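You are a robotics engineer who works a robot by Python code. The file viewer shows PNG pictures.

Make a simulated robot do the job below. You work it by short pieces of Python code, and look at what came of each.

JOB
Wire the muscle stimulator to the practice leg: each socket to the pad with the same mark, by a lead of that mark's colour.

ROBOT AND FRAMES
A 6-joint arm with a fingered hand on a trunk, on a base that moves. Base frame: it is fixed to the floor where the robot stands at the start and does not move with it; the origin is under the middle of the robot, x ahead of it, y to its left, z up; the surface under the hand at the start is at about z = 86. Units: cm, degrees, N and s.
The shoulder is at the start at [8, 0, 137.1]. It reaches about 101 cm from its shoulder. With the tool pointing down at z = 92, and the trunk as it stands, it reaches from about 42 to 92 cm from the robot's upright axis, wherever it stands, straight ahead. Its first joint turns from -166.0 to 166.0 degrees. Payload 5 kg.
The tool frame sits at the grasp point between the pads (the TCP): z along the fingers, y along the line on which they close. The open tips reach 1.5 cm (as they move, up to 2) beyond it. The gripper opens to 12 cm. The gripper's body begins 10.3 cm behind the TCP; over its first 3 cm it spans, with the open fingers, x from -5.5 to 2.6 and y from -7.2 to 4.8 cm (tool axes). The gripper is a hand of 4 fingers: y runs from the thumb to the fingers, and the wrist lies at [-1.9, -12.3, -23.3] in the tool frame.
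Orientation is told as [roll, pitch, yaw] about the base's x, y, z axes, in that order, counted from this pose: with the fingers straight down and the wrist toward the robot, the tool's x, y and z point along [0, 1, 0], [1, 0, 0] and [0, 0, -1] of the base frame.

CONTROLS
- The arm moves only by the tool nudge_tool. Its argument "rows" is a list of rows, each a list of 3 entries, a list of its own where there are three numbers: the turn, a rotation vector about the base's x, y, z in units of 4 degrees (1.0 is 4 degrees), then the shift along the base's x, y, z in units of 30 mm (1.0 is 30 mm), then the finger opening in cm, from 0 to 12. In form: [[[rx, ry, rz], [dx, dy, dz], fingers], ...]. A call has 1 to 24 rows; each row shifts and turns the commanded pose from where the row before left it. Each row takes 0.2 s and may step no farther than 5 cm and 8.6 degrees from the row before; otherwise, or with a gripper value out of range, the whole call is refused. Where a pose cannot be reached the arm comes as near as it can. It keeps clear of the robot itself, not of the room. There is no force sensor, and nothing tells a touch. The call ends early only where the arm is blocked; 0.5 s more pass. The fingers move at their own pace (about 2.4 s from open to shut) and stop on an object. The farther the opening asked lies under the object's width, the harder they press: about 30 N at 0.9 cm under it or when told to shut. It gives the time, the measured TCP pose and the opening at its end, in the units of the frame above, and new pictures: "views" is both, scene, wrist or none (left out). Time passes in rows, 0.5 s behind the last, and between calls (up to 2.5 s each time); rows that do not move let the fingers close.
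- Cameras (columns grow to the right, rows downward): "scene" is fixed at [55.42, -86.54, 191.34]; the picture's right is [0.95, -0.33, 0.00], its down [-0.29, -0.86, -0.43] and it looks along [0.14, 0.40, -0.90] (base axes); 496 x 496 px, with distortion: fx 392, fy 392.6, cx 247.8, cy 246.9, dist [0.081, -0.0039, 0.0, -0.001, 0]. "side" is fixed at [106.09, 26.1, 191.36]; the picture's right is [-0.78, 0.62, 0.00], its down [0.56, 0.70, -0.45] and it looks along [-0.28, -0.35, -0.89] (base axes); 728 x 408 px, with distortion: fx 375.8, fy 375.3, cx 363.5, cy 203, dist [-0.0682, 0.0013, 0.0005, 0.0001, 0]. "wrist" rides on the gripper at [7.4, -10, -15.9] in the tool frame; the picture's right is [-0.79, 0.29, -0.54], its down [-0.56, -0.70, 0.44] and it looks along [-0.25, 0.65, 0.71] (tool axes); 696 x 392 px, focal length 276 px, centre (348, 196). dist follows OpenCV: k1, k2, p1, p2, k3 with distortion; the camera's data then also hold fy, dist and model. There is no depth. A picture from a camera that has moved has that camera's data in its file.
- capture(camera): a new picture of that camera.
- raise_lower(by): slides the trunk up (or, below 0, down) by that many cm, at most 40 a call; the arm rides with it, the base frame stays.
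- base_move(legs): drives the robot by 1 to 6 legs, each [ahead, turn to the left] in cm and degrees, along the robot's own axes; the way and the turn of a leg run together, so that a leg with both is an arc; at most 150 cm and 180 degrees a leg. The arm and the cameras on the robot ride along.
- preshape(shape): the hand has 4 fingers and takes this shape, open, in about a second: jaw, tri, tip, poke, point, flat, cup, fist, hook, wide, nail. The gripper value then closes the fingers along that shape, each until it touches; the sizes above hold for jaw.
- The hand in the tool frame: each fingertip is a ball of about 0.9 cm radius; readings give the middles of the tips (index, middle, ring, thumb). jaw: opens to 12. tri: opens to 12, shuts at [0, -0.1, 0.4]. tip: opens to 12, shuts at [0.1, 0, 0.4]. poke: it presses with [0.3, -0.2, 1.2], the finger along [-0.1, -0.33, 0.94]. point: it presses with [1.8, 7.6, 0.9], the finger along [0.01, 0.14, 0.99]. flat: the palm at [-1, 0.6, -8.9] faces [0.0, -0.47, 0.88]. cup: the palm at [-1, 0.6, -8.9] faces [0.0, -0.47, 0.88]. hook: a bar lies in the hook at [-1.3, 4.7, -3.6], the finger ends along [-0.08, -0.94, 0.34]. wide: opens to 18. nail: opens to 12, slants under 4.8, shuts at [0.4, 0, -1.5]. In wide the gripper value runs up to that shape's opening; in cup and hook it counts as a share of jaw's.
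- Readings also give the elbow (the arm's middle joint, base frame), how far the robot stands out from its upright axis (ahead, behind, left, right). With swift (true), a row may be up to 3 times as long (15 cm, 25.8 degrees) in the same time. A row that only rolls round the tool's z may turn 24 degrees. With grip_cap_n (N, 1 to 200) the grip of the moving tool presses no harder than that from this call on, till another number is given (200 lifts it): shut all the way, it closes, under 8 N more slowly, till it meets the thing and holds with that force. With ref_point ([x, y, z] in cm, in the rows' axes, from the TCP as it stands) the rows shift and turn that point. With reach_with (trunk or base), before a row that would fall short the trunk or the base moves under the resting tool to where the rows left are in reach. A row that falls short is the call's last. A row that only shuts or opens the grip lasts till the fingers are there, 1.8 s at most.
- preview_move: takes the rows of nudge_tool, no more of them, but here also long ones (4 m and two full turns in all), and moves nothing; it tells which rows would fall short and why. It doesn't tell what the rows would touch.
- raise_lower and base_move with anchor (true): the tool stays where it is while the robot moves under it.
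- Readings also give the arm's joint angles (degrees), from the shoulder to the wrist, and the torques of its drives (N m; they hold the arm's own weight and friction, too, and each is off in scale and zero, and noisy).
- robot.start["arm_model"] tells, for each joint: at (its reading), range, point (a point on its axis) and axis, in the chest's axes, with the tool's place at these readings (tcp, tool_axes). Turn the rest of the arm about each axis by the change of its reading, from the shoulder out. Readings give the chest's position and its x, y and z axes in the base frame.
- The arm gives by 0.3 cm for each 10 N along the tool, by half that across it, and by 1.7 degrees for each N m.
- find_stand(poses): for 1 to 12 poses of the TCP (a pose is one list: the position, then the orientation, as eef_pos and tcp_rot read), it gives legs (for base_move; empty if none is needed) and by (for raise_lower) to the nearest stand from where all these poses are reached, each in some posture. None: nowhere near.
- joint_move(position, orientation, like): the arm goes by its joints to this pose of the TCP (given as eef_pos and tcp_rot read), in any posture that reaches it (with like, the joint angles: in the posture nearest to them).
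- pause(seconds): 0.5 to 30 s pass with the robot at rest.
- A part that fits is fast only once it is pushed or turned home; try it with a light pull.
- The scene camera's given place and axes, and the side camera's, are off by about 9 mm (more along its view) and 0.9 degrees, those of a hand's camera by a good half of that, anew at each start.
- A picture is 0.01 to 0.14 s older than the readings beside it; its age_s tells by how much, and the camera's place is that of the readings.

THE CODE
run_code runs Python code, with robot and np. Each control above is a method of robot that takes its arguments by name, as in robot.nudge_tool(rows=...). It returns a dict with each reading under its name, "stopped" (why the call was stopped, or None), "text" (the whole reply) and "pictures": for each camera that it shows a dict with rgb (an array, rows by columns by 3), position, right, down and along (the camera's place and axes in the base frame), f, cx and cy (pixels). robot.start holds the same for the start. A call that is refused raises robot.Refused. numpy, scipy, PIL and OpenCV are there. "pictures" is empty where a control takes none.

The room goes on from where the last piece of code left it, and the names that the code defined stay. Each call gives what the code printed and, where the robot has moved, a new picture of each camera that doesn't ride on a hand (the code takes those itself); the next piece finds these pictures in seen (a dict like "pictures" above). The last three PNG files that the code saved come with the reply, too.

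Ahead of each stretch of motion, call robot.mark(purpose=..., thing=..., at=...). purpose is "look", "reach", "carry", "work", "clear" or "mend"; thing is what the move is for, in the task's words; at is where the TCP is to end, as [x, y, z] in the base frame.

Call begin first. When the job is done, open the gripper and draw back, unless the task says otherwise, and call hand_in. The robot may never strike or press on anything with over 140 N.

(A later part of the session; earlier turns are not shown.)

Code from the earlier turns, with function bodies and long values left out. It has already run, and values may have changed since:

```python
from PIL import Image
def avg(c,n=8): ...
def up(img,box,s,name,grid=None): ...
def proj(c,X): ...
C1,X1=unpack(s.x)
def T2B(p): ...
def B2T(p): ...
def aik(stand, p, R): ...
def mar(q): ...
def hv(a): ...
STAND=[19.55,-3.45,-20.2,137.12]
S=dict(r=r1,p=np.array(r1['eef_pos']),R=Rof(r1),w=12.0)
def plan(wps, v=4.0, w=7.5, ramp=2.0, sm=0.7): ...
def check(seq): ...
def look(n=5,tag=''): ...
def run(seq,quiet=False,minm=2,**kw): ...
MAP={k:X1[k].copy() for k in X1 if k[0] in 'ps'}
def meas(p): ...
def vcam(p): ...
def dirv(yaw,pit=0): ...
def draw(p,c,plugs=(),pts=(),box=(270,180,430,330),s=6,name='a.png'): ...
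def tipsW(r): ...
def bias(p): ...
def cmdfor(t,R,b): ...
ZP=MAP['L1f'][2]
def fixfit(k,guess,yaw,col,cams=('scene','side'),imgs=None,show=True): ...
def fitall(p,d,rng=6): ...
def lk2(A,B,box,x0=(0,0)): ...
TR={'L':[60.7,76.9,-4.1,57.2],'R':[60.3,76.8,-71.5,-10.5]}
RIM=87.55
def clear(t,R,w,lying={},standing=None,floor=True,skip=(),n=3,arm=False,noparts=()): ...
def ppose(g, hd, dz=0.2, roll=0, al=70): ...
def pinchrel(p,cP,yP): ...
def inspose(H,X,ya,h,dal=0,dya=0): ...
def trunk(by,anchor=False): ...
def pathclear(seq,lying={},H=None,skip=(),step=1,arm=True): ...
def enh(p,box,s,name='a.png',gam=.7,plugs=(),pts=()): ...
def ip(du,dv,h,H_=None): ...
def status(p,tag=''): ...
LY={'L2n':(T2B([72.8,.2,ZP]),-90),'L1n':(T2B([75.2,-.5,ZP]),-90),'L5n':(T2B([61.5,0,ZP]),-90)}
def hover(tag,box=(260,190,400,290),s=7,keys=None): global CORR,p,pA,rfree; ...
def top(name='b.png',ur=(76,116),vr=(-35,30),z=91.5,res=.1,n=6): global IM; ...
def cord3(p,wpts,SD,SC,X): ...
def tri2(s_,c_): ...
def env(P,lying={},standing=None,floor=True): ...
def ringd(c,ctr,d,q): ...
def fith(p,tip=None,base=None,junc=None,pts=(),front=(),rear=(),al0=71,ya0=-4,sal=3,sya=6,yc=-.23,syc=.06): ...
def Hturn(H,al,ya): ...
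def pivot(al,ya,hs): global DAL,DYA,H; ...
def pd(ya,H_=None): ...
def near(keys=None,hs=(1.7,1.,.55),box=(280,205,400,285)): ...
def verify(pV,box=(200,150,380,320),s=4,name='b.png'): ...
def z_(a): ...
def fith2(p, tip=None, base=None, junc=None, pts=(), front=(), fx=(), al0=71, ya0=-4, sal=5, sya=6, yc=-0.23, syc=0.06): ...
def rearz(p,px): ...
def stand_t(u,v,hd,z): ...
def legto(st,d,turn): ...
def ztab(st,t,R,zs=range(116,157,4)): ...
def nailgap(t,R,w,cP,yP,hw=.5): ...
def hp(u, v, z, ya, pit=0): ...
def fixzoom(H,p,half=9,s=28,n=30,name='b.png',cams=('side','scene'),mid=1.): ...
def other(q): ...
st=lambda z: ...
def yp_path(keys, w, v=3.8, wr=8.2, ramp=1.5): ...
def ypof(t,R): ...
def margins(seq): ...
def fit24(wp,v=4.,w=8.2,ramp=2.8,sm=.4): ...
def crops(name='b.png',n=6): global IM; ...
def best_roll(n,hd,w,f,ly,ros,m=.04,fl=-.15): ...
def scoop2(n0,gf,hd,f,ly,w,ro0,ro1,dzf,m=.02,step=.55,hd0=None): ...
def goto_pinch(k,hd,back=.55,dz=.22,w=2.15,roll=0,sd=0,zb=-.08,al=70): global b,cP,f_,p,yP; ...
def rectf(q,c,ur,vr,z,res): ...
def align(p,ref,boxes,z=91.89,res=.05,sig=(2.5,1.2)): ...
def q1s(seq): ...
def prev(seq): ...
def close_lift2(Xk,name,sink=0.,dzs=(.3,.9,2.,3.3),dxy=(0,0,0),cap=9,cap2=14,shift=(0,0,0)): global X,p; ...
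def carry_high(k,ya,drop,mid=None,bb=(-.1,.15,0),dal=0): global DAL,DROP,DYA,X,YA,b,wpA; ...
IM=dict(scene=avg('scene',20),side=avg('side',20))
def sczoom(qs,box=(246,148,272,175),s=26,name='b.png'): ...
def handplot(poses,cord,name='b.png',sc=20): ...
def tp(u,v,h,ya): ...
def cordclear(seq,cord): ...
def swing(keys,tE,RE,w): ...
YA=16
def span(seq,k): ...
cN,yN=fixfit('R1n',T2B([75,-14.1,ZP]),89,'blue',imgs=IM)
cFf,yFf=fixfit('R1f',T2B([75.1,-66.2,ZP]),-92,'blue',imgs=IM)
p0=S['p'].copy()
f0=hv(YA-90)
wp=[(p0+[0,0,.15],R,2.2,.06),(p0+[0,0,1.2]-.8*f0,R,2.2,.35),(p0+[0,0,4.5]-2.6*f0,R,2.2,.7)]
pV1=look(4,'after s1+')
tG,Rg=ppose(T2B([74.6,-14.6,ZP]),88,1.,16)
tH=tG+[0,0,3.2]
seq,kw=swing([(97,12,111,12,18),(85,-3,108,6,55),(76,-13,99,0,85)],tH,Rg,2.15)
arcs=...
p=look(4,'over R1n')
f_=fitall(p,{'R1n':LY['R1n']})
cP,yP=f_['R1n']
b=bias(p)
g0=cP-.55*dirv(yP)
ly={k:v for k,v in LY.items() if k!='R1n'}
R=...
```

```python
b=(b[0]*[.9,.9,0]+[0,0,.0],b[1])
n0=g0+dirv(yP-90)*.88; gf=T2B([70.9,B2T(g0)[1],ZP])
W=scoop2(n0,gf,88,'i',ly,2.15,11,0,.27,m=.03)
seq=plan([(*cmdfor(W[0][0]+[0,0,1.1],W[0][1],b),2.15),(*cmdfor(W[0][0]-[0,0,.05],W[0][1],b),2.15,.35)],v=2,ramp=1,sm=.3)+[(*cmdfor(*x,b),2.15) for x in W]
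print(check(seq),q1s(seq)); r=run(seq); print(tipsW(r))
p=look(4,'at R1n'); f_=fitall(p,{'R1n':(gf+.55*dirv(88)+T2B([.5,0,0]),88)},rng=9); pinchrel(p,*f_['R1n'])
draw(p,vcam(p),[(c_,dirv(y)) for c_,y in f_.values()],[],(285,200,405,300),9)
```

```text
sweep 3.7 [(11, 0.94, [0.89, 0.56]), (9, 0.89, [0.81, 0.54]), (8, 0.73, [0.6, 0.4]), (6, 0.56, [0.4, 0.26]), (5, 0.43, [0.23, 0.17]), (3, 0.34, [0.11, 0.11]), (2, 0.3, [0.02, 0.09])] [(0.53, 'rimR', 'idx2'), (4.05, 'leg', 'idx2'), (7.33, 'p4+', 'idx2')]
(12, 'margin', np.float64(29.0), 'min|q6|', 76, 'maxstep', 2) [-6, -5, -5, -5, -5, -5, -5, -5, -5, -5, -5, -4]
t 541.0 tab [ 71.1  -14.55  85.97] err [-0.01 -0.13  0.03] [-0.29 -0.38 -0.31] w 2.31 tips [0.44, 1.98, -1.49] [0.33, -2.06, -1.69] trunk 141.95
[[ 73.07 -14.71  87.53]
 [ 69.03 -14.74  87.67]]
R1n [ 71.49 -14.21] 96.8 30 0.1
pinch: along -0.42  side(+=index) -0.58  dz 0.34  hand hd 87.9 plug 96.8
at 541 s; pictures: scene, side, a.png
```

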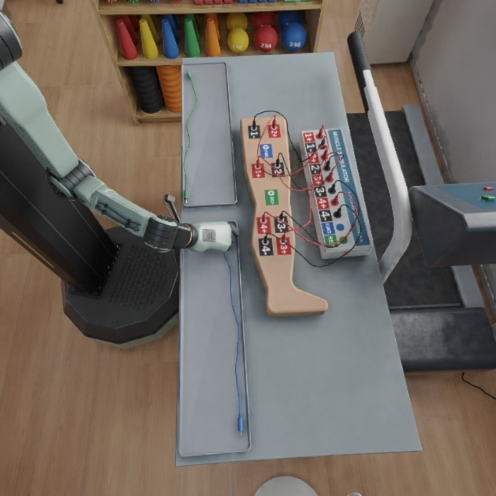

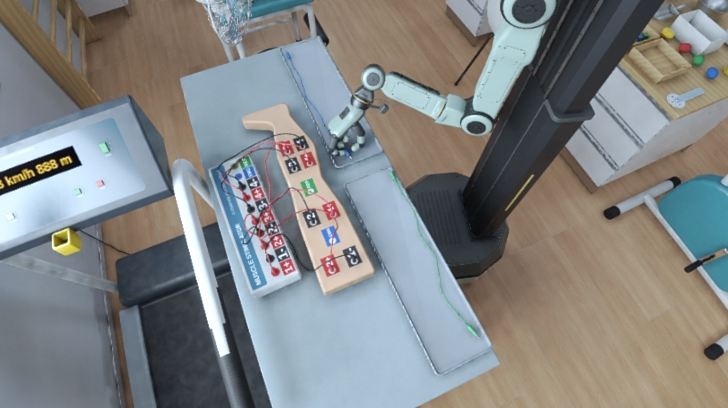

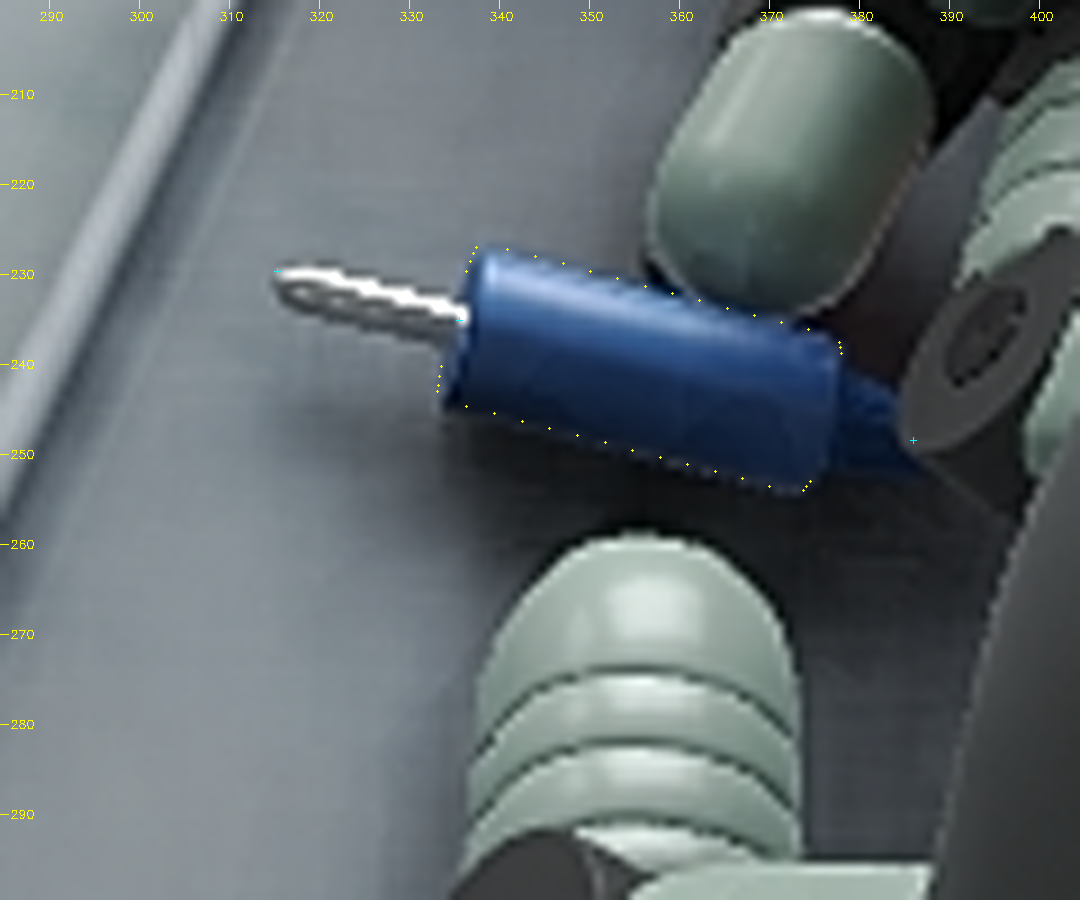

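```python
close_lift2('pEMG','blue lead plug to pad EMG',sink=.08,shift=(0,-.05,0),dxy=(-.8,1.2,0))
```

```text
t 543.2 tab [ 71.1  -14.56  85.94] err [-0.01 -0.09  0.08] [-0.29 -0.28 -0.11] w 0.51 tips [0.44, 1.0, -1.5] [0.31, -1.47, -1.68] trunk 141.95
[87.5  87.62]
t 544.5 tab [ 70.3  -13.34  89.18] err [-0.01 -0.07  0.02] [-0.38  0.02  0.29] w 0.42 tips [0.58, 0.98, -1.46] [0.45, -1.41, -1.68] trunk 141.95
at 544 s; pictures: scene, side, a.png
```

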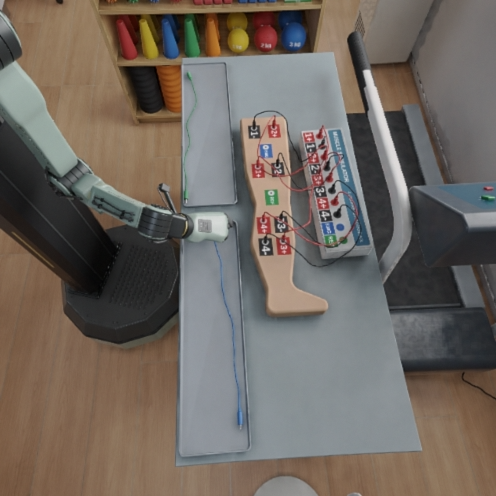

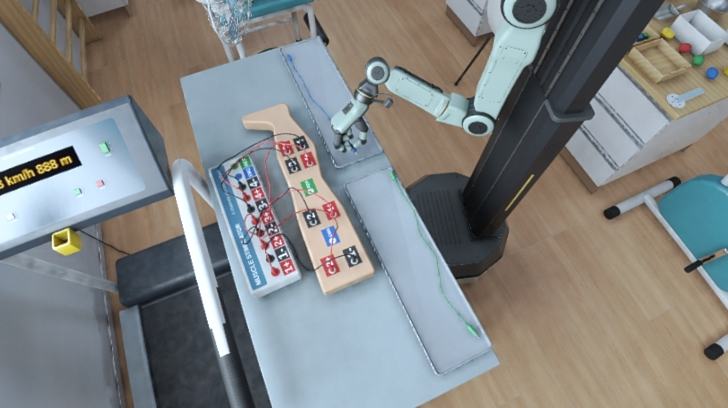

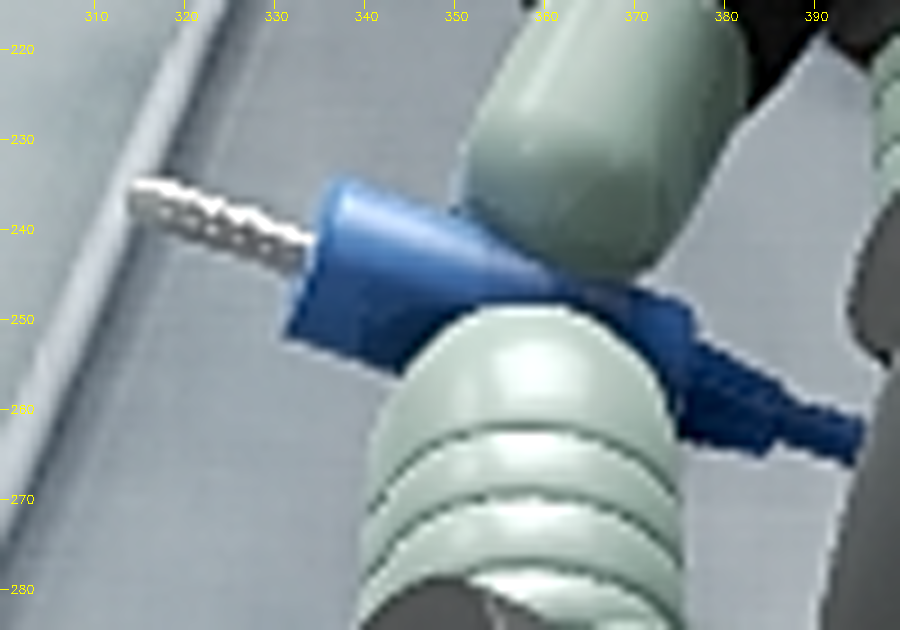

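```python
p['pose']=meas(p); X=MAP['pEMG']; LY.pop('R1n',None)
H=fith2(p,tip=(313.6,235.6),base=(334.0,243.0),junc=(385.5,260.8),pts=[(340,234.8),(346,236.9),(370,246.2),(374,247.6),(333,252.5),(338,254.3),(343,256.0)],yc=-.3,al0=71)
st0=STAND[3]
for tr in (153,156):
    STAND[3]=tr
    for u,v in ((68,-22),(68,-25),(69.5,-22),(69.5,-25),(70.5,-25),(69.5,-28)):
        o=[]
        for hd in(-72,-78,-84,-90):
            t,R=ppose(T2B([u,v,ZP]),hd,.25,0); q=aik(STAND,t,R); o.append((hd,None if q is None else (int(q[4]),int(q[5]),int(mar(q))),clear(t,R,2.15,{},n=1,floor=False,arm=True)[0]))
        print(tr,u,v,o)
STAND[3]=st0
for u,v in((64,20),(64,24),(66,24)):
    print(u,v,[(ya,pit,(lambda q:None if q is None else (int(q[1]),int(mar(q))))(aik(STAND,*hp(u,v,94,ya,pit)))) for ya in(0,20,40) for pit in(90,70,50)])
```

```text
in hand [ 0.67 -0.35 -1.23 71.8  -3.82] sd [0.04 0.06 0.09 3.46 2.06] tip [ 3.28 -0.53 -0.37] worst 1.1 back 0.36 off 0.23 tip-hole [-18.07 -24.43  -0.43] dir [-0.04  1.    0.03] [ 0.8  1.1 -0.6 -0.5 -0.2 -0.2  0.1 -0.7  0.7  0.4 -0.4  0.1 -0.4 -0.4  0.2  0. ]
153 68 -22 [(-72, (-110, 154, 4), (2.01, 'rimR', 'idx2')), (-78, (-112, 159, 2), (1.95, 'rimR', 'idx2')), (-84, (-113, 164, 1), (1.93, 'rimR', 'idx2')), (-90, (-115, 169, 0), (1.95, 'rimR', 'idx2'))]
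153 68 -25 [(-72, (-107, 151, 7), (2.01, 'rimR', 'idx2')), (-78, (-109, 156, 5), (1.95, 'rimR', 'idx2')), (-84, (-111, 161, 3), (1.93, 'rimR', 'idx2')), (-90, (-113, 166, 1), (1.95, 'rimR', 'idx2'))]
153 69.5 -22 [(-72, (-109, 155, 5), (1.78, 'rimR', 'th1')), (-78, (-111, 160, 3), (1.62, 'rimR', 'th1')), (-84, (-113, 165, 1), (1.5, 'rimR', 'th1')), (-90, (-114, 170, 0), (1.43, 'rimR', 'th1'))]
153 69.5 -25 [(-72, (-107, 152, 7), (1.78, 'rimR', 'th1')), (-78, (-109, 157, 5), (1.62, 'rimR', 'th1')), (-84, (-110, 162, 4), (1.5, 'rimR', 'th1')), (-90, (-112, 167, 2), (1.43, 'rimR', 'th1'))]
153 70.5 -25 [(-72, (-106, 152, 8), (0.81, 'rimR', 'th1')), (-78, (-108, 157, 6), (0.65, 'rimR', 'th1')), (-84, (-110, 163, 4), (0.54, 'rimR', 'th1')), (-90, (-111, 168, 3), (0.48, 'rimR', 'th1'))]
153 69.5 -28 [(-72, (-104, 149, 10), (1.78, 'rimR', 'th1')), (-78, (-106, 154, 8), (1.62, 'rimR', 'th1')), (-84, (-108, 159, 6), (1.5, 'rimR', 'th1')), (-90, (-109, 165, 5), (1.43, 'rimR', 'th1'))]
156 68 -22 [(-72, (-105, 157, 9), (2.01, 'rimR', 'idx2')), (-78, (-107, 162, 7), (1.95, 'rimR', 'idx2')), (-84, (-108, 167, 4), (1.93, 'rimR', 'idx2')), (-90, (-109, 172, 0), (1.95, 'rimR', 'idx2'))]
156 68 -25 [(-72, (-103, 154, 11), (2.01, 'rimR', 'idx2')), (-78, (-105, 159, 9), (1.95, 'rimR', 'idx2')), (-84, (-106, 164, 7), (1.93, 'rimR', 'idx2')), (-90, (-107, 169, 2), (1.95, 'rimR', 'idx2'))]
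156 69.5 -22 [(-72, (-104, 158, 10), (1.78, 'rimR', 'th1')), (-78, (-106, 163, 8), (1.62, 'rimR', 'th1')), (-84, (-107, 168, 3), (1.5, 'rimR', 'th1')), (-90, (-108, 173, -1), (1.43, 'rimR', 'th1'))]
156 69.5 -25 [(-72, (-102, 155, 12), (1.78, 'rimR', 'th1')), (-78, (-104, 160, 10), (1.62, 'rimR', 'th1')), (-84, (-105, 165, 6), (1.5, 'rimR', 'th1')), (-90, (-106, 170, 1), (1.43, 'rimR', 'th1'))]
156 70.5 -25 [(-72, (-102, 156, 12), (0.81, 'rimR', 'th1')), (-78, (-103, 161, 10), (0.65, 'rimR', 'th1')), (-84, (-104, 166, 5), (0.54, 'rimR', 'th1')), (-90, (-105, 171, 0), (0.48, 'rimR', 'th1'))]
156 69.5 -28 [(-72, (-100, 152, 14), (1.78, 'rimR', 'th1')), (-78, (-101, 158, 13), (1.62, 'rimR', 'th1')), (-84, (-103, 163, 8), (1.5, 'rimR', 'th1')), (-90, (-104, 168, 3), (1.43, 'rimR', 'th1'))]
64 20 [(0, 90, (-18, 12)), (0, 70, (-10, 15)), (0, 50, (-2, 8)), (20, 90, (-16, 13)), (20, 70, (-13, 13)), (20, 50, (-9, 18)), (40, 90, (-10, 18)), (40, 70, (-13, 13)), (40, 50, (-14, 13))]
64 24 [(0, 90, (-14, 15)), (0, 70, (-6, 18)), (0, 50, (1, 7)), (20, 90, (-13, 15)), (20, 70, (-9, 16)), (20, 50, (-4, 19)), (40, 90, (-9, 20)), (40, 70, (-10, 16)), (40, 50, (-9, 17))]
66 24 [(0, 90, (-12, 16)), (0, 70, (-4, 19)), (0, 50, (3, 8)), (20, 90, (-11, 18)), (20, 70, (-7, 18)), (20, 50, (-3, 21)), (40, 90, (-6, 22)), (40, 70, (-7, 18)), (40, 50, (-8, 19))]
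at 544 s; pictures: none, as the robot has not moved
```

```python
def tractrix(seq,f0,L=51.):
    f=np.array(f0,float); P_=np.array([B2T(t+R@(H['c']-2.15*H['d'])) for t,R,_ in seq]); P_=np.vstack([np.linspace(a,c,6) for a,c in zip(P_[:-1],P_[1:])])
    for x in P_:
        Lh=np.sqrt(L*L-(x[2]-87.3)**2)-.25*(x[2]-87.3); d=f-x[:2]; n_=np.linalg.norm(d)
        if n_>Lh: f=x[:2]+d/n_*Lh
    return f.round(1),round(float(np.degrees(np.arctan2(d[1],d[0]))))
print(np.round(ypof(S['p'],S['R']),1))
for keys,kE in (([(67.5,-6,93,-2,76),(65,6,94,0,62)],(64.5,22,94.5,12,55)),([(67,-6,93,-5,72),(64.5,6,94,-3,58)],(63.5,22,94.5,10,55)),([(68,-6,93,0,76),(66,6,94,5,60)],(65,22,94.5,25,50))):
    seq,kw=swing(keys,*hp(*kE),0.); print(check(seq),q1s(seq),pathclear(seq,LY),tractrix(seq,(75.1,-66)))
```

```text
[ 70.2 -13.5  90.8   2.2  90.5]
rows 12 max deg, cm [6.1 4. ]
(12, 'margin', np.float64(8.1), 'min|q6|', 80, 'maxstep', 15) [-7, -10, -15, -19, -21, -21, -18, -14, -10, -7, -6, -5] ((3.11, 'rimR', 'idx1'), 1) (array([ 69.9, -27.7]), -84)
rows 13 max deg, cm [7.4 4. ]
(13, 'margin', np.float64(8.1), 'min|q6|', 79, 'maxstep', 16) [-6, -9, -13, -18, -21, -21, -19, -16, -13, -10, -7, -6, -5] ((3.07, 'rimR', 'idx1'), 1) (array([ 69.5, -27.6]), -83)
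rows 12 max deg, cm [6.5 4. ]
(12, 'margin', np.float64(9.0), 'min|q6|', 80, 'maxstep', 15) [-7, -10, -14, -18, -20, -19, -17, -14, -11, -9, -8, -7] ((3.12, 'rimR', 'idx1'), 1) (array([ 70.4, -27.6]), -84)
at 544 s; pictures: none, as the robot has not moved
```

```python
for keys,kE in (([(68.5,-6,93,-22,80),(65.5,6,94,-28,68)],(63.5,23,94.5,5,58)),([(68.5,-6,93,-18,74),(66,6,94,-22,60)],(63,23.5,94.5,8,55)),([(68,-6,93,-25,78),(65.5,5,94,-32,66),(64,15,94.5,-18,60)],(64,23.5,95,10,55))):
    seq,kw=swing(keys,*hp(*kE),0.); print(check(seq),q1s(seq),pathclear(seq,LY),tractrix(seq,(75.1,-66)))
```

```text
rows 15 max deg, cm [8. 4.]
(15, 'margin', np.float64(7.5), 'min|q6|', 77, 'maxstep', 17) [-6, -8, -11, -15, -19, -19, -18, -15, -11, -8, -6, -5, -4, -4, -4] ((3.12, 'table', 'idx1'), 0) (array([ 69.6, -26.7]), -83)
rows 14 max deg, cm [8.1 4. ]
(14, 'margin', np.float64(7.1), 'min|q6|', 79, 'maxstep', 18) [-6, -9, -13, -16, -18, -17, -14, -11, -8, -6, -5, -4, -4, -3] ((3.14, 'table', 'idx1'), 0) (array([ 69.6, -26. ]), -82)
rows 16 max deg, cm [8.2 4. ]
(16, 'margin', np.float64(5.4), 'min|q6|', 77, 'maxstep', 17) [-6, -8, -11, -15, -19, -19, -17, -14, -10, -8, -6, -4, -3, -3, -3, -3] ((3.1, 'table', 'idx1'), 0) (array([ 69.4, -26. ]), -84)
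at 544 s; pictures: none, as the robot has not moved
```

```python
for v in(-6,0,6,12):
  for u in (66,68.5):
    print(v,u,' | '.join('%d/%d:%s'%(ya,pit,(lambda q:'--' if q is None else '%d,%d'%(q[1],mar(q)))(aik(STAND,*hp(u,v,94,ya,pit)))) for ya in(-45,-20,0,30,60) for pit in(110,90,60,30)))
```

```text
-6 66 -45/110:-32,11 | -45/90:-25,7 | -45/60:-11,10 | -45/30:0,-2 | -20/110:-22,16 | -20/90:-22,9 | -20/60:-18,9 | -20/30:-11,15 | 0/110:-12,19 | 0/90:-16,14 | 0/60:-20,7 | 0/30:-20,15 | 30/110:1,0 | 30/90:-4,7 | 30/60:-17,10 | 30/30:-30,9 | 60/110:12,-14 | 60/90:5,-7 | 60/60:-8,11 | 60/30:-26,11
-6 68.5 -45/110:-28,13 | -45/90:-21,10 | -45/60:-7,11 | -45/30:2,-1 | -20/110:-19,18 | -20/90:-19,11 | -20/60:-14,12 | -20/30:-8,16 | 0/110:-9,21 | 0/90:-12,16 | 0/60:-16,10 | 0/30:-17,17 | 30/110:4,2 | 30/90:-1,9 | 30/60:-13,12 | 30/30:-26,11 | 60/110:15,-12 | 60/90:8,-5 | 60/60:-5,12 | 60/30:-23,13
0 66 -45/110:-34,10 | -45/90:-24,8 | -45/60:-8,3 | -45/30:3,-9 | -20/110:-27,13 | -20/90:-25,7 | -20/60:-16,11 | -20/30:-7,7 | 0/110:-17,20 | 0/90:-20,11 | 0/60:-20,8 | 0/30:-16,18 | 30/110:-3,6 | 30/90:-8,13 | 30/60:-19,8 | 30/30:-28,10 | 60/110:8,-9 | 60/90:1,-2 | 60/60:-12,14 | 60/30:-30,9
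0 68.5 -45/110:-30,12 | -45/90:-20,10 | -45/60:-5,4 | -45/30:6,-7 | -20/110:-24,15 | -20/90:-21,10 | -20/60:-12,14 | -20/30:-4,9 | 0/110:-14,22 | 0/90:-16,13 | 0/60:-16,10 | 0/30:-13,20 | 30/110:0,7 | 30/90:-5,14 | 30/60:-16,11 | 30/30:-25,12 | 60/110:11,-8 | 60/90:5,-1 | 60/60:-8,17 | 60/30:-26,11
6 66 -45/110:-32,11 | -45/90:-21,10 | -45/60:-4,-2 | -45/30:7,-14 | -20/110:-30,12 | -20/90:-24,8 | -20/60:-12,14 | -20/30:-1,0 | 0/110:-21,17 | 0/90:-22,10 | 0/60:-17,10 | 0/30:-10,15 | 30/110:-6,13 | 30/90:-11,17 | 30/60:-19,8 | 30/30:-24,12 | 60/110:5,-4 | 60/90:0,2 | 60/60:-14,12 | 60/30:-30,9
6 68.5 -45/110:-28,13 | -45/90:-17,12 | -45/60:-1,0 | -45/30:10,-12 | -20/110:-26,14 | -20/90:-20,10 | -20/60:-8,15 | -20/30:0,3 | 0/110:-18,19 | 0/90:-18,12 | 0/60:-13,12 | 0/30:-7,17 | 30/110:-3,14 | 30/90:-8,20 | 30/60:-15,11 | 30/30:-20,15 | 60/110:9,-3 | 60/90:2,3 | 60/60:-10,15 | 60/30:-26,11
12 66 -45/110:-27,14 | -45/90:-15,14 | -45/60:0,-6 | -45/30:12,-18 | -20/110:-29,12 | -20/90:-21,10 | -20/60:-6,8 | -20/30:4,-3 | 0/110:-23,16 | 0/90:-21,10 | 0/60:-12,14 | 0/30:-4,9 | 30/110:-9,21 | 30/90:-12,16 | 30/60:-17,10 | 30/30:-17,17 | 60/110:4,1 | 60/90:-1,8 | 60/60:-13,12 | 60/30:-27,11
12 68.5 -45/110:-24,15 | -45/90:-12,16 | -45/60:3,-4 | -45/30:15,-16 | -20/110:-25,14 | -20/90:-17,12 | -20/60:-4,10 | -20/30:6,-1 | 0/110:-19,18 | 0/90:-17,13 | 0/60:-9,16 | 0/30:-2,12 | 30/110:-5,21 | 30/90:-9,20 | 30/60:-13,13 | 30/30:-15,19 | 60/110:7,2 | 60/90:1,9 | 60/60:-10,16 | 60/30:-23,13
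at 544 s; pictures: none, as the robot has not moved
```

```python
seq,kw=swing([(67.5,-6,93,22,93),(65,4,93.5,37,93),(64,13,94,45,90)],*hp(64,23,94.5,48,82),0.); print(check(seq),q1s(seq),pathclear(seq,LY),tractrix(seq,(75.1,-66))); print(prev(seq))
assert min(q1s(seq))>=-13
pL=p; r=run(seq,minm=5,**kw)
p=look(3,'dragged'); print(lk2(pL['f32'],p['f32'],(330,236,344,252)))
top('b.png',ur=(58,96),vr=(-45,30),z=87.3,res=.1,n=10)
```

```text
rows 13 max deg, cm [7.7 4. ]
(13, 'margin', np.float64(12.1), 'min|q6|', 88, 'maxstep', 9) [-5, -5, -5, -5, -7, -8, -9, -10, -10, -10, -9, -8, -8] ((3.05, 'rimR', 'idx1'), 1) (array([ 70.2, -26.8]), -84)
every row is in reach
fingertips at the last pose, as now bent (base frame): [[68.5, 6.3, 94.5], [68.7, 3.2, 99.5], [69.6, 1.1, 99.8], [66.6, 4.9, 94.6]]
t 547.5 tab [64.01 22.94 92.84] err [-0.09 -0.09 -0.02] [-0.19  0.03  0.06] w 0.42 tips [0.58, 0.98, -1.46] [0.45, -1.41, -1.68] trunk 141.95
[ 1.36 -4.42]
at 548 s; pictures: scene, side, b.png
```

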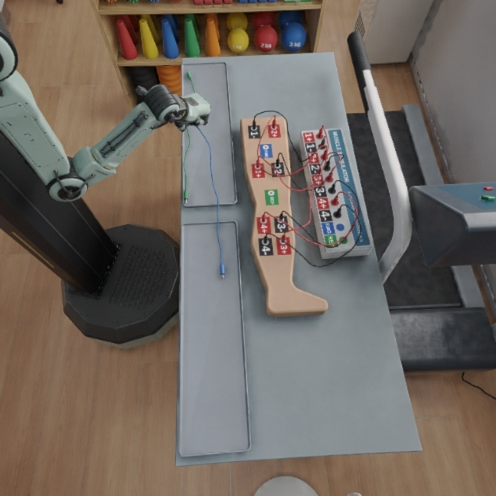

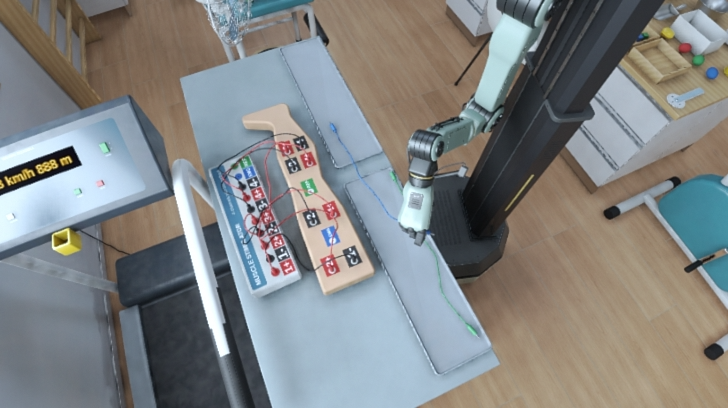

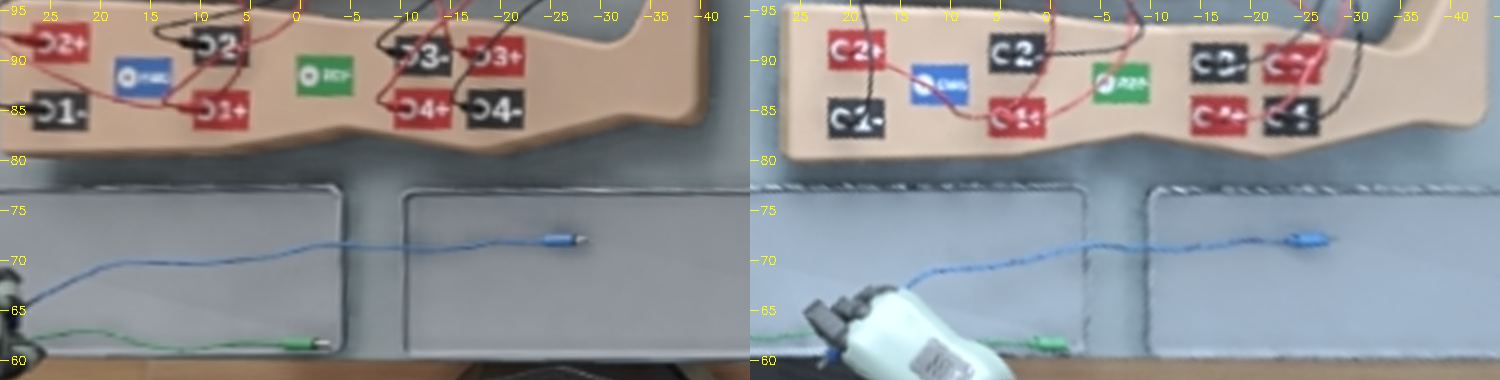

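```python
cF,yF=fixfit('R1f',T2B([72,-25.7,ZP]),-89,'blue',imgs=IM); LY['R1f']=(cF+T2B([.15,0,0]),yF)
YA=84; DAL=0; DYA=0; b=(T2B((-.05,0,.1)),np.eye(3)); Xt=B2T(X); print(Xt)
tE,RE,_=ip(0,0,1.9); kE=np.array(ypof(tE,RE)); print(kE.round(1))
seq,kw=swing([(68,20.5,98,60,55),(74,16.5,98.8,76,20),(80,14.8,kE[2]+.6,83,kE[4]+1),(84.5,kE[1]+.3,kE[2]+.1,kE[3],kE[4])],tE,RE,0.)
print(check(seq),q1s(seq),pathclear(seq,LY),kw); print([clear(*s_,LY,n=1,arm=True)[0] for s_ in seq[-8:]]); print([B2T(t+R@H['tip']).round(1).tolist() for t,R,_ in seq]); print(prev(seq))
print([int(aik(STAND,s_[0],s_[1])[4]) for s_ in seq])
```

```text
R1f scene [ 72.01 -25.89] -88.7 0.5
R1f side [ 72.09 -26.19] -88.8 0.57
[87.84 14.09 91.11]
[87.7 14.4 96.1 83.9 -1.3]
rows 16 max deg, cm [8.2 3.6]
(16, 'margin', np.float64(12.2), 'min|q6|', 32, 'maxstep', 18) [-8, -7, -6, -6, -6, -7, -9, -11, -14, -15, -17, -17, -13, -8, -6, -5] ((2.41, 'p1-', 'idx2'), 14) {}
[(9.75, 'leg', 'idx1'), (8.71, 'leg', 'idx1'), (7.38, 'leg', 'idx1'), (5.59, 'leg', 'idx1'), (4.31, 'p1-', 'idx2'), (2.51, 'p1-', 'idx2'), (2.41, 'p1-', 'idx2'), (2.63, 'p1-', 'idx3')]
[[61.7, 24.7, 94.0], [62.2, 24.3, 94.5], [63.1, 23.6, 95.1], [64.3, 22.7, 95.7], [65.6, 21.7, 96.0], [66.9, 20.6, 96.0], [68.3, 19.5, 96.0], [69.8, 18.3, 95.9], [71.5, 17.3, 95.8], [73.4, 16.3, 95.7], [75.5, 15.6, 95.1], [78.1, 14.9, 94.1], [81.9, 14.5, 93.3], [85.2, 14.3, 93.0], [87.1, 14.2, 92.9], [87.9, 14.1, 92.9]]
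would fall short: row 12 (row 12: the arm would meet the robot's body; short by 2.3 cm and 7.0 degrees; another posture of the arm reaches the last pose; with reach_with the robot looks for a place from which the rows are in reach)
fingertips at the last pose, as now bent (base frame): [[88.7, -7.9, 96.0], [83.9, -7.7, 99.2], [83.7, -8.0, 101.5], [87.8, -10.1, 96.1]]
[-88, -89, -89, -89, -87, -82, -77, -70, -62, -53, -43, -34, -32, -32, -33, -33]
at 548 s; pictures: scene, side
```

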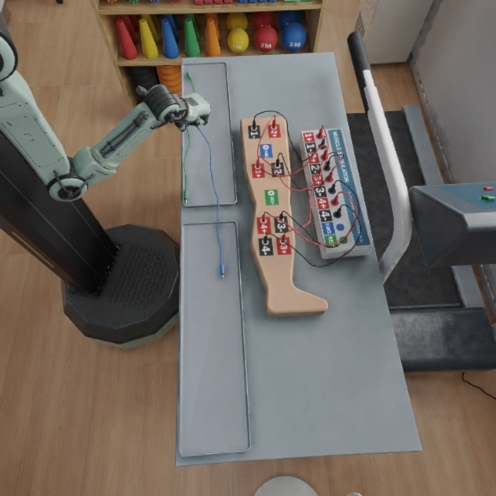

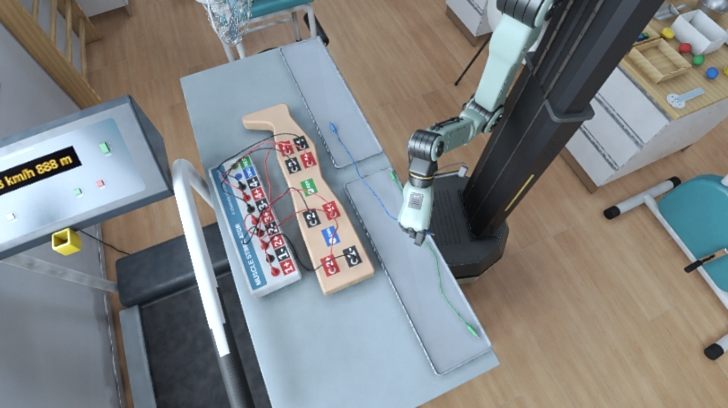

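```python
seq,kw=swing([(69,20,97.5,62,62),(75,16.5,98.3,76,40),(80,15,97.2,82,17),(84,14.6,96.4,84,2)],tE,RE,0.)
print(check(seq),q1s(seq),pathclear(seq,LY),kw); print([clear(*s_,LY,n=1,arm=True)[0] for s_ in seq[-8:]]); print([B2T(t+R@H['tip']).round(1).tolist() for t,R,_ in seq]); tx=prev(seq); print(tx)
if 'every row' in tx and min(q1s(seq))>=-13:
    r=run(seq,minm=5,**kw)
    hover('over pEMG',box=(255,180,405,290),s=8); fixzoom(H,p,half=14,s=23)
```

```text
rows 15 max deg, cm [8.2 2.6]
(15, 'margin', np.float64(16.5), 'min|q6|', 34, 'maxstep', 12) [-7, -6, -5, -3, -3, -3, -3, -4, -6, -8, -9, -10, -8, -6, -5] ((2.49, 'p1-', 'idx2'), 13) {}
[(7.64, 'leg', 'idx1'), (6.56, 'leg', 'idx1'), (5.58, 'leg', 'idx1'), (4.97, 'leg', 'idx1'), (3.98, 'p1-', 'idx2'), (2.68, 'p1-', 'idx2'), (2.49, 'p1-', 'idx2'), (2.63, 'p1-', 'idx3')]
[[61.8, 24.7, 94.1], [62.5, 24.1, 94.5], [63.8, 23.1, 95.1], [65.5, 21.8, 95.7], [67.4, 20.4, 95.9], [69.4, 19.0, 95.9], [71.5, 17.6, 95.9], [73.6, 16.5, 95.6], [75.7, 15.8, 95.1], [77.8, 15.2, 94.5], [80.0, 14.8, 93.9], [82.4, 14.5, 93.5], [85.2, 14.3, 93.1], [87.1, 14.1, 93.0], [87.9, 14.1, 92.9]]
every row is in reach
fingertips at the last pose, as now bent (base frame): [[88.8, -7.9, 96.0], [83.9, -7.7, 99.2], [83.7, -8.0, 101.5], [87.8, -10.1, 96.1]]
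t 550.9 tab [89.3  14.14 95.94] err [ 0.01 -0.14  0.01] [-0.06 -0.39  0.17] w 0.19 tips [0.62, 0.93, -1.39] [0.31, -1.31, -1.58] trunk 141.95
   p2+ [316.74 165.63] [-0.87 -0.88] r 0.85 n 41 rms 0.047 con 57
   pEMG [285.15 224.98] [-0.41 -0.38] r 0.92 n 48 rms 0.017 con 115
pnp ['pEMG'] [-0.05  0.17  0.05] res 0.2
tip-hole [0.05 0.02 1.91] bias [-0.02  0.02  0.12]
at 551 s; pictures: scene, side, a.png, b.png
```

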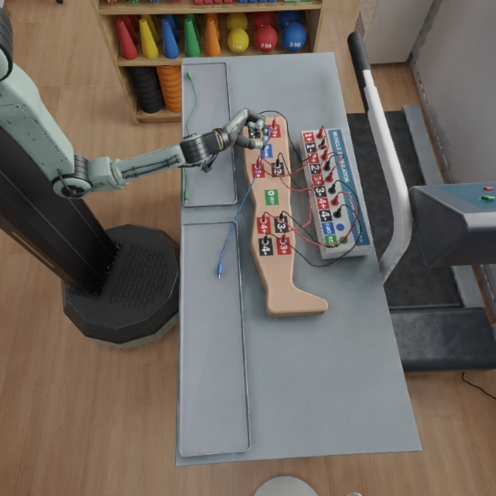

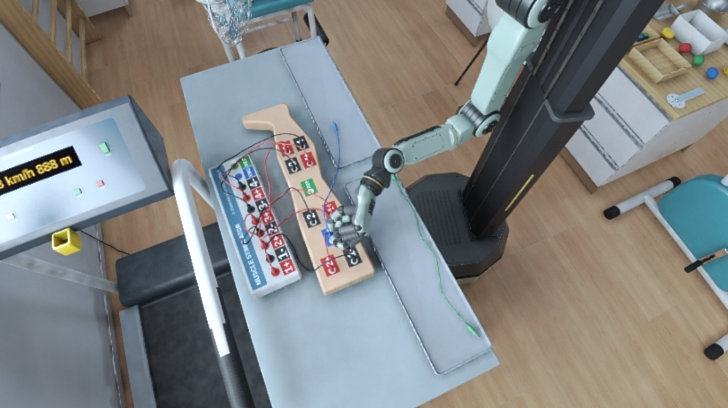

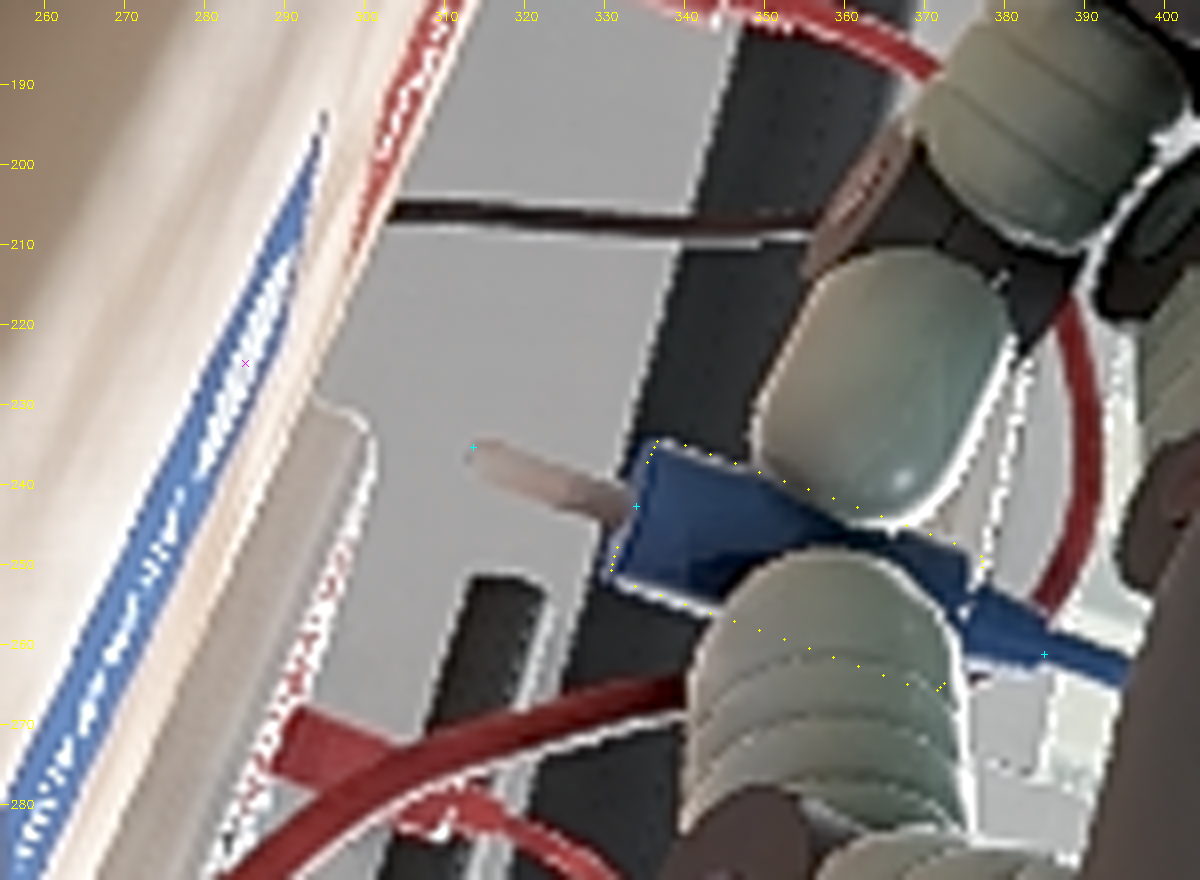

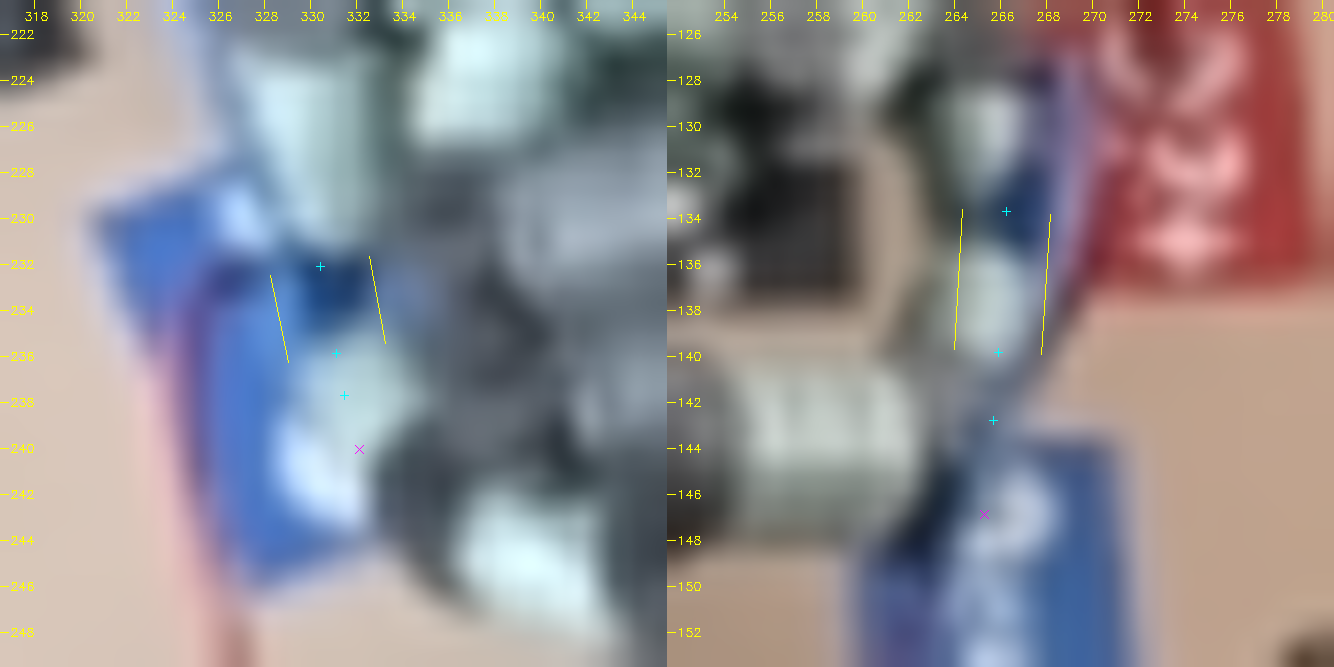

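```python
t0,R0=p['pose']; p2=look(20,'hov2'); p2['pose']=p['pose']
enh(p2,(305,222,395,272),15,gam=.6,plugs=[(t0+R0@H['c'],R0@H['d'])])
q=avg('scene',40); q2=avg('side',40)
Image.fromarray(np.hstack([up((255*np.clip(q['f32']/200,0,1)**.7).astype(np.uint8),(257,126,275,152),26,None,2),up((255*np.clip(q2['f32']/230,0,1)**.8).astype(np.uint8),(321,220,341,246),26,None,2)])).save('b.png')
for s_ in (-2.15,-1.37,0,1.37,2.75): print(s_,proj(C1['scene'],t0+R0@(H['c']+s_*H['d'])).round(1),proj(C1['side'],t0+R0@(H['c']+s_*H['d'])).round(1))
tips=np.array(p['r']['fingertips']); print(proj(C1['scene'],t0+tips[[0,3]]@R0.T).round(1),proj(C1['side'],t0+tips[[0,3]]@R0.T).round(1))
```

```text
-2.15 [[266.4 131.9]] [[330.2 231. ]]
-1.37 [[266.3 133.7]] [[330.4 232.1]]
0 [[266.1 136.8]] [[330.8 234. ]]
1.37 [[265.9 139.8]] [[331.1 235.9]]
2.75 [[265.7 142.8]] [[331.5 237.7]]
[[265.7 133.1]
 [265.4 138.4]] [[332.5 237.7]
 [330.5 230. ]]
at 551 s; pictures: a.png, b.png
```

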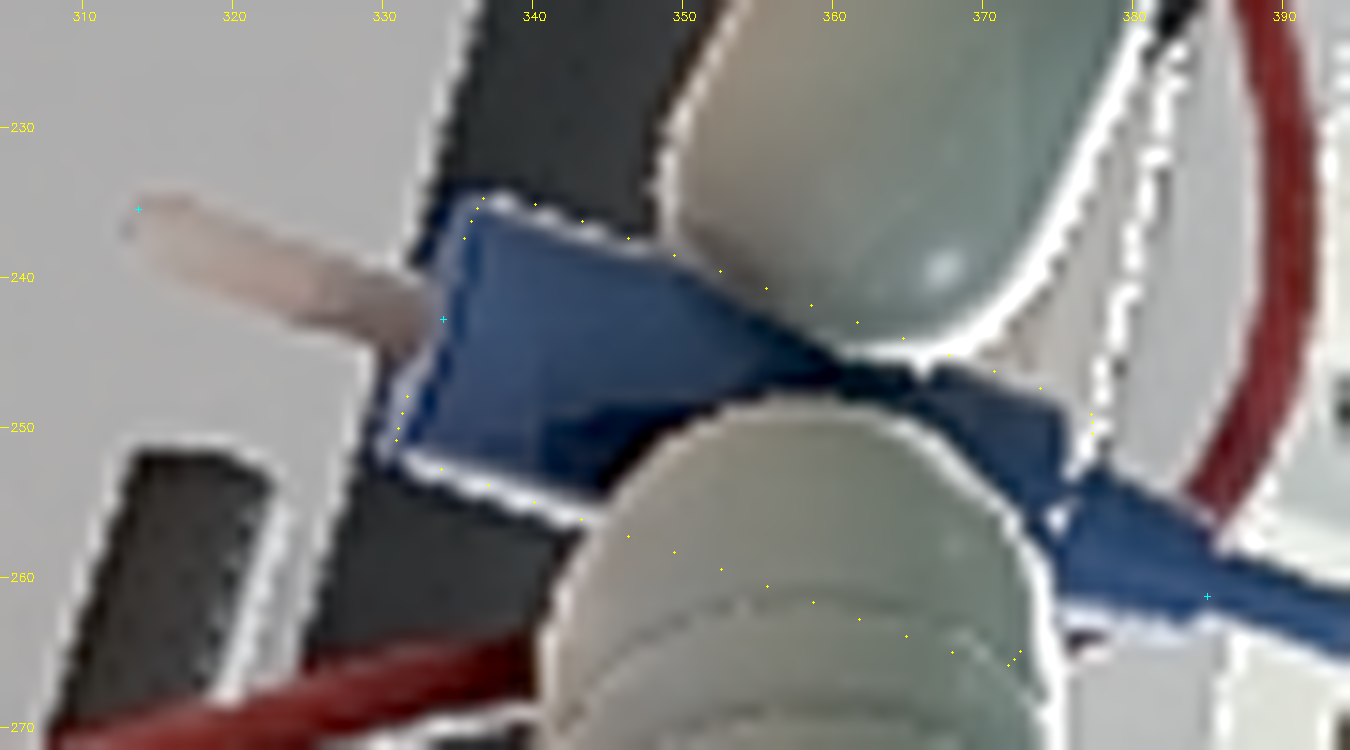

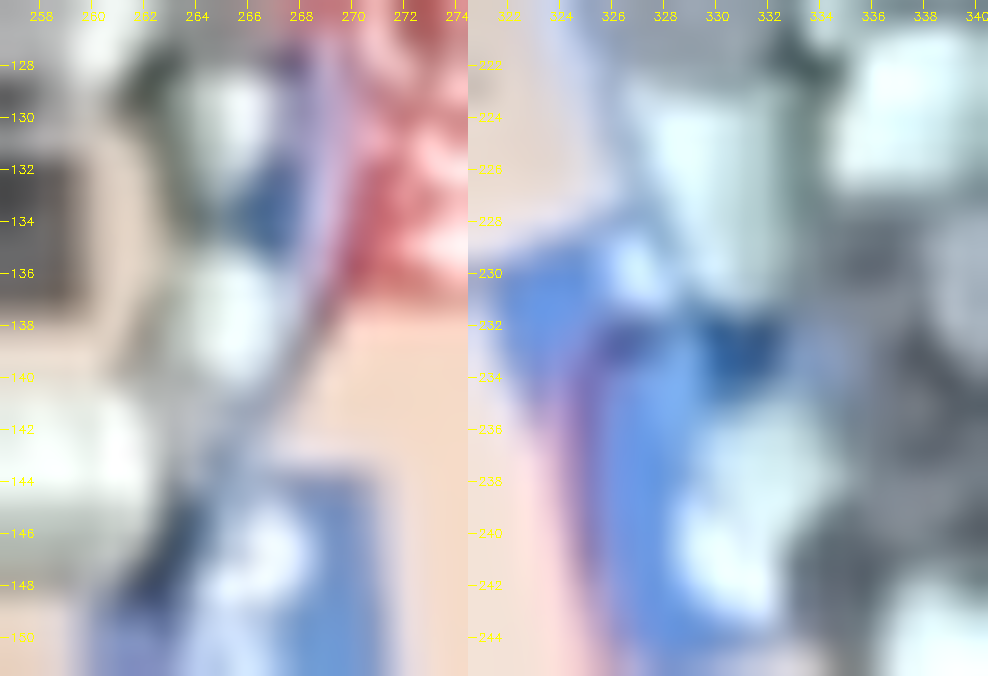

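```python
H=fith2(p,tip=(313.0,235.4),base=(333.5,242.8),junc=(385,260.3),pts=[(340,235.2),(346,237.3),(368,245.8),(374,248.0),(333,252.3),(338,254.0),(343,255.7)],yc=-.26,syc=.04,al0=71.5,sal=3,fx=[('scene',-1.37,0,267.0,.5),('side',-1.2,0,330.3,.5)])
b=bias(p); DYA=0
robot.mark(purpose='work',thing='blue lead plug into pad EMG',at=[float(x) for x in inspose(H,X,YA,-1.38,DAL,DYA)[0]])
seq=[ip(0,0,h) for h in (1.5,.8,.35)]; print(check(seq),clear(*inspose(H,X,YA,-1.9),2.,LY,arm=True,n=4)); r=run(seq)
p=look(10,'near'); t0,R0=status(p)
enh(p,(290,210,400,285),11,gam=.7,plugs=[(t0+R0@H['c'],R0@H['d'])],pts=[X]); fixzoom(H,p,half=10,s=30)
```

```text
in hand [ 0.66 -0.28 -1.08 71.2  -3.18] sd [0.03 0.04 0.06 2.57 1.63] tip [ 3.26 -0.43 -0.2 ] worst 1.4 back 0.39 off 0.33 tip-hole [0.23 0.1  1.88] dir [ 0.02  0.01 -1.  ] [-0.1  0.3 -0.9 -0.9  0.2  0.6  1.  -1.4  1.2  0.9 -0.5 -0.1 -0.4 -0.6 -0.4  0.1 -0.1  0.1]
(3, 'margin', np.float64(40.4), 'min|q6|', 33, 'maxstep', 1) [(0.38, 'leg', 'idx1'), (0.85, 'p1-', 'idx3'), (1.22, 'p1+', 'th2'), (1.49, 'table', 'cam')]
t 551.9 tab [89.1  14.08 94.38] err [-0.02 -0.12  0.  ] [ 0.09 -0.23  0.13] w 0.19 tips [0.75, 1.01, -1.4] [0.31, -1.31, -1.58] trunk 141.95
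 tip-hole [-0.02  0.04  0.37] F [0.1 0.2 0.1] w 0.19 slip [ 0.24 -0.14]
at 552 s; pictures: scene, side, a.png, b.png
```

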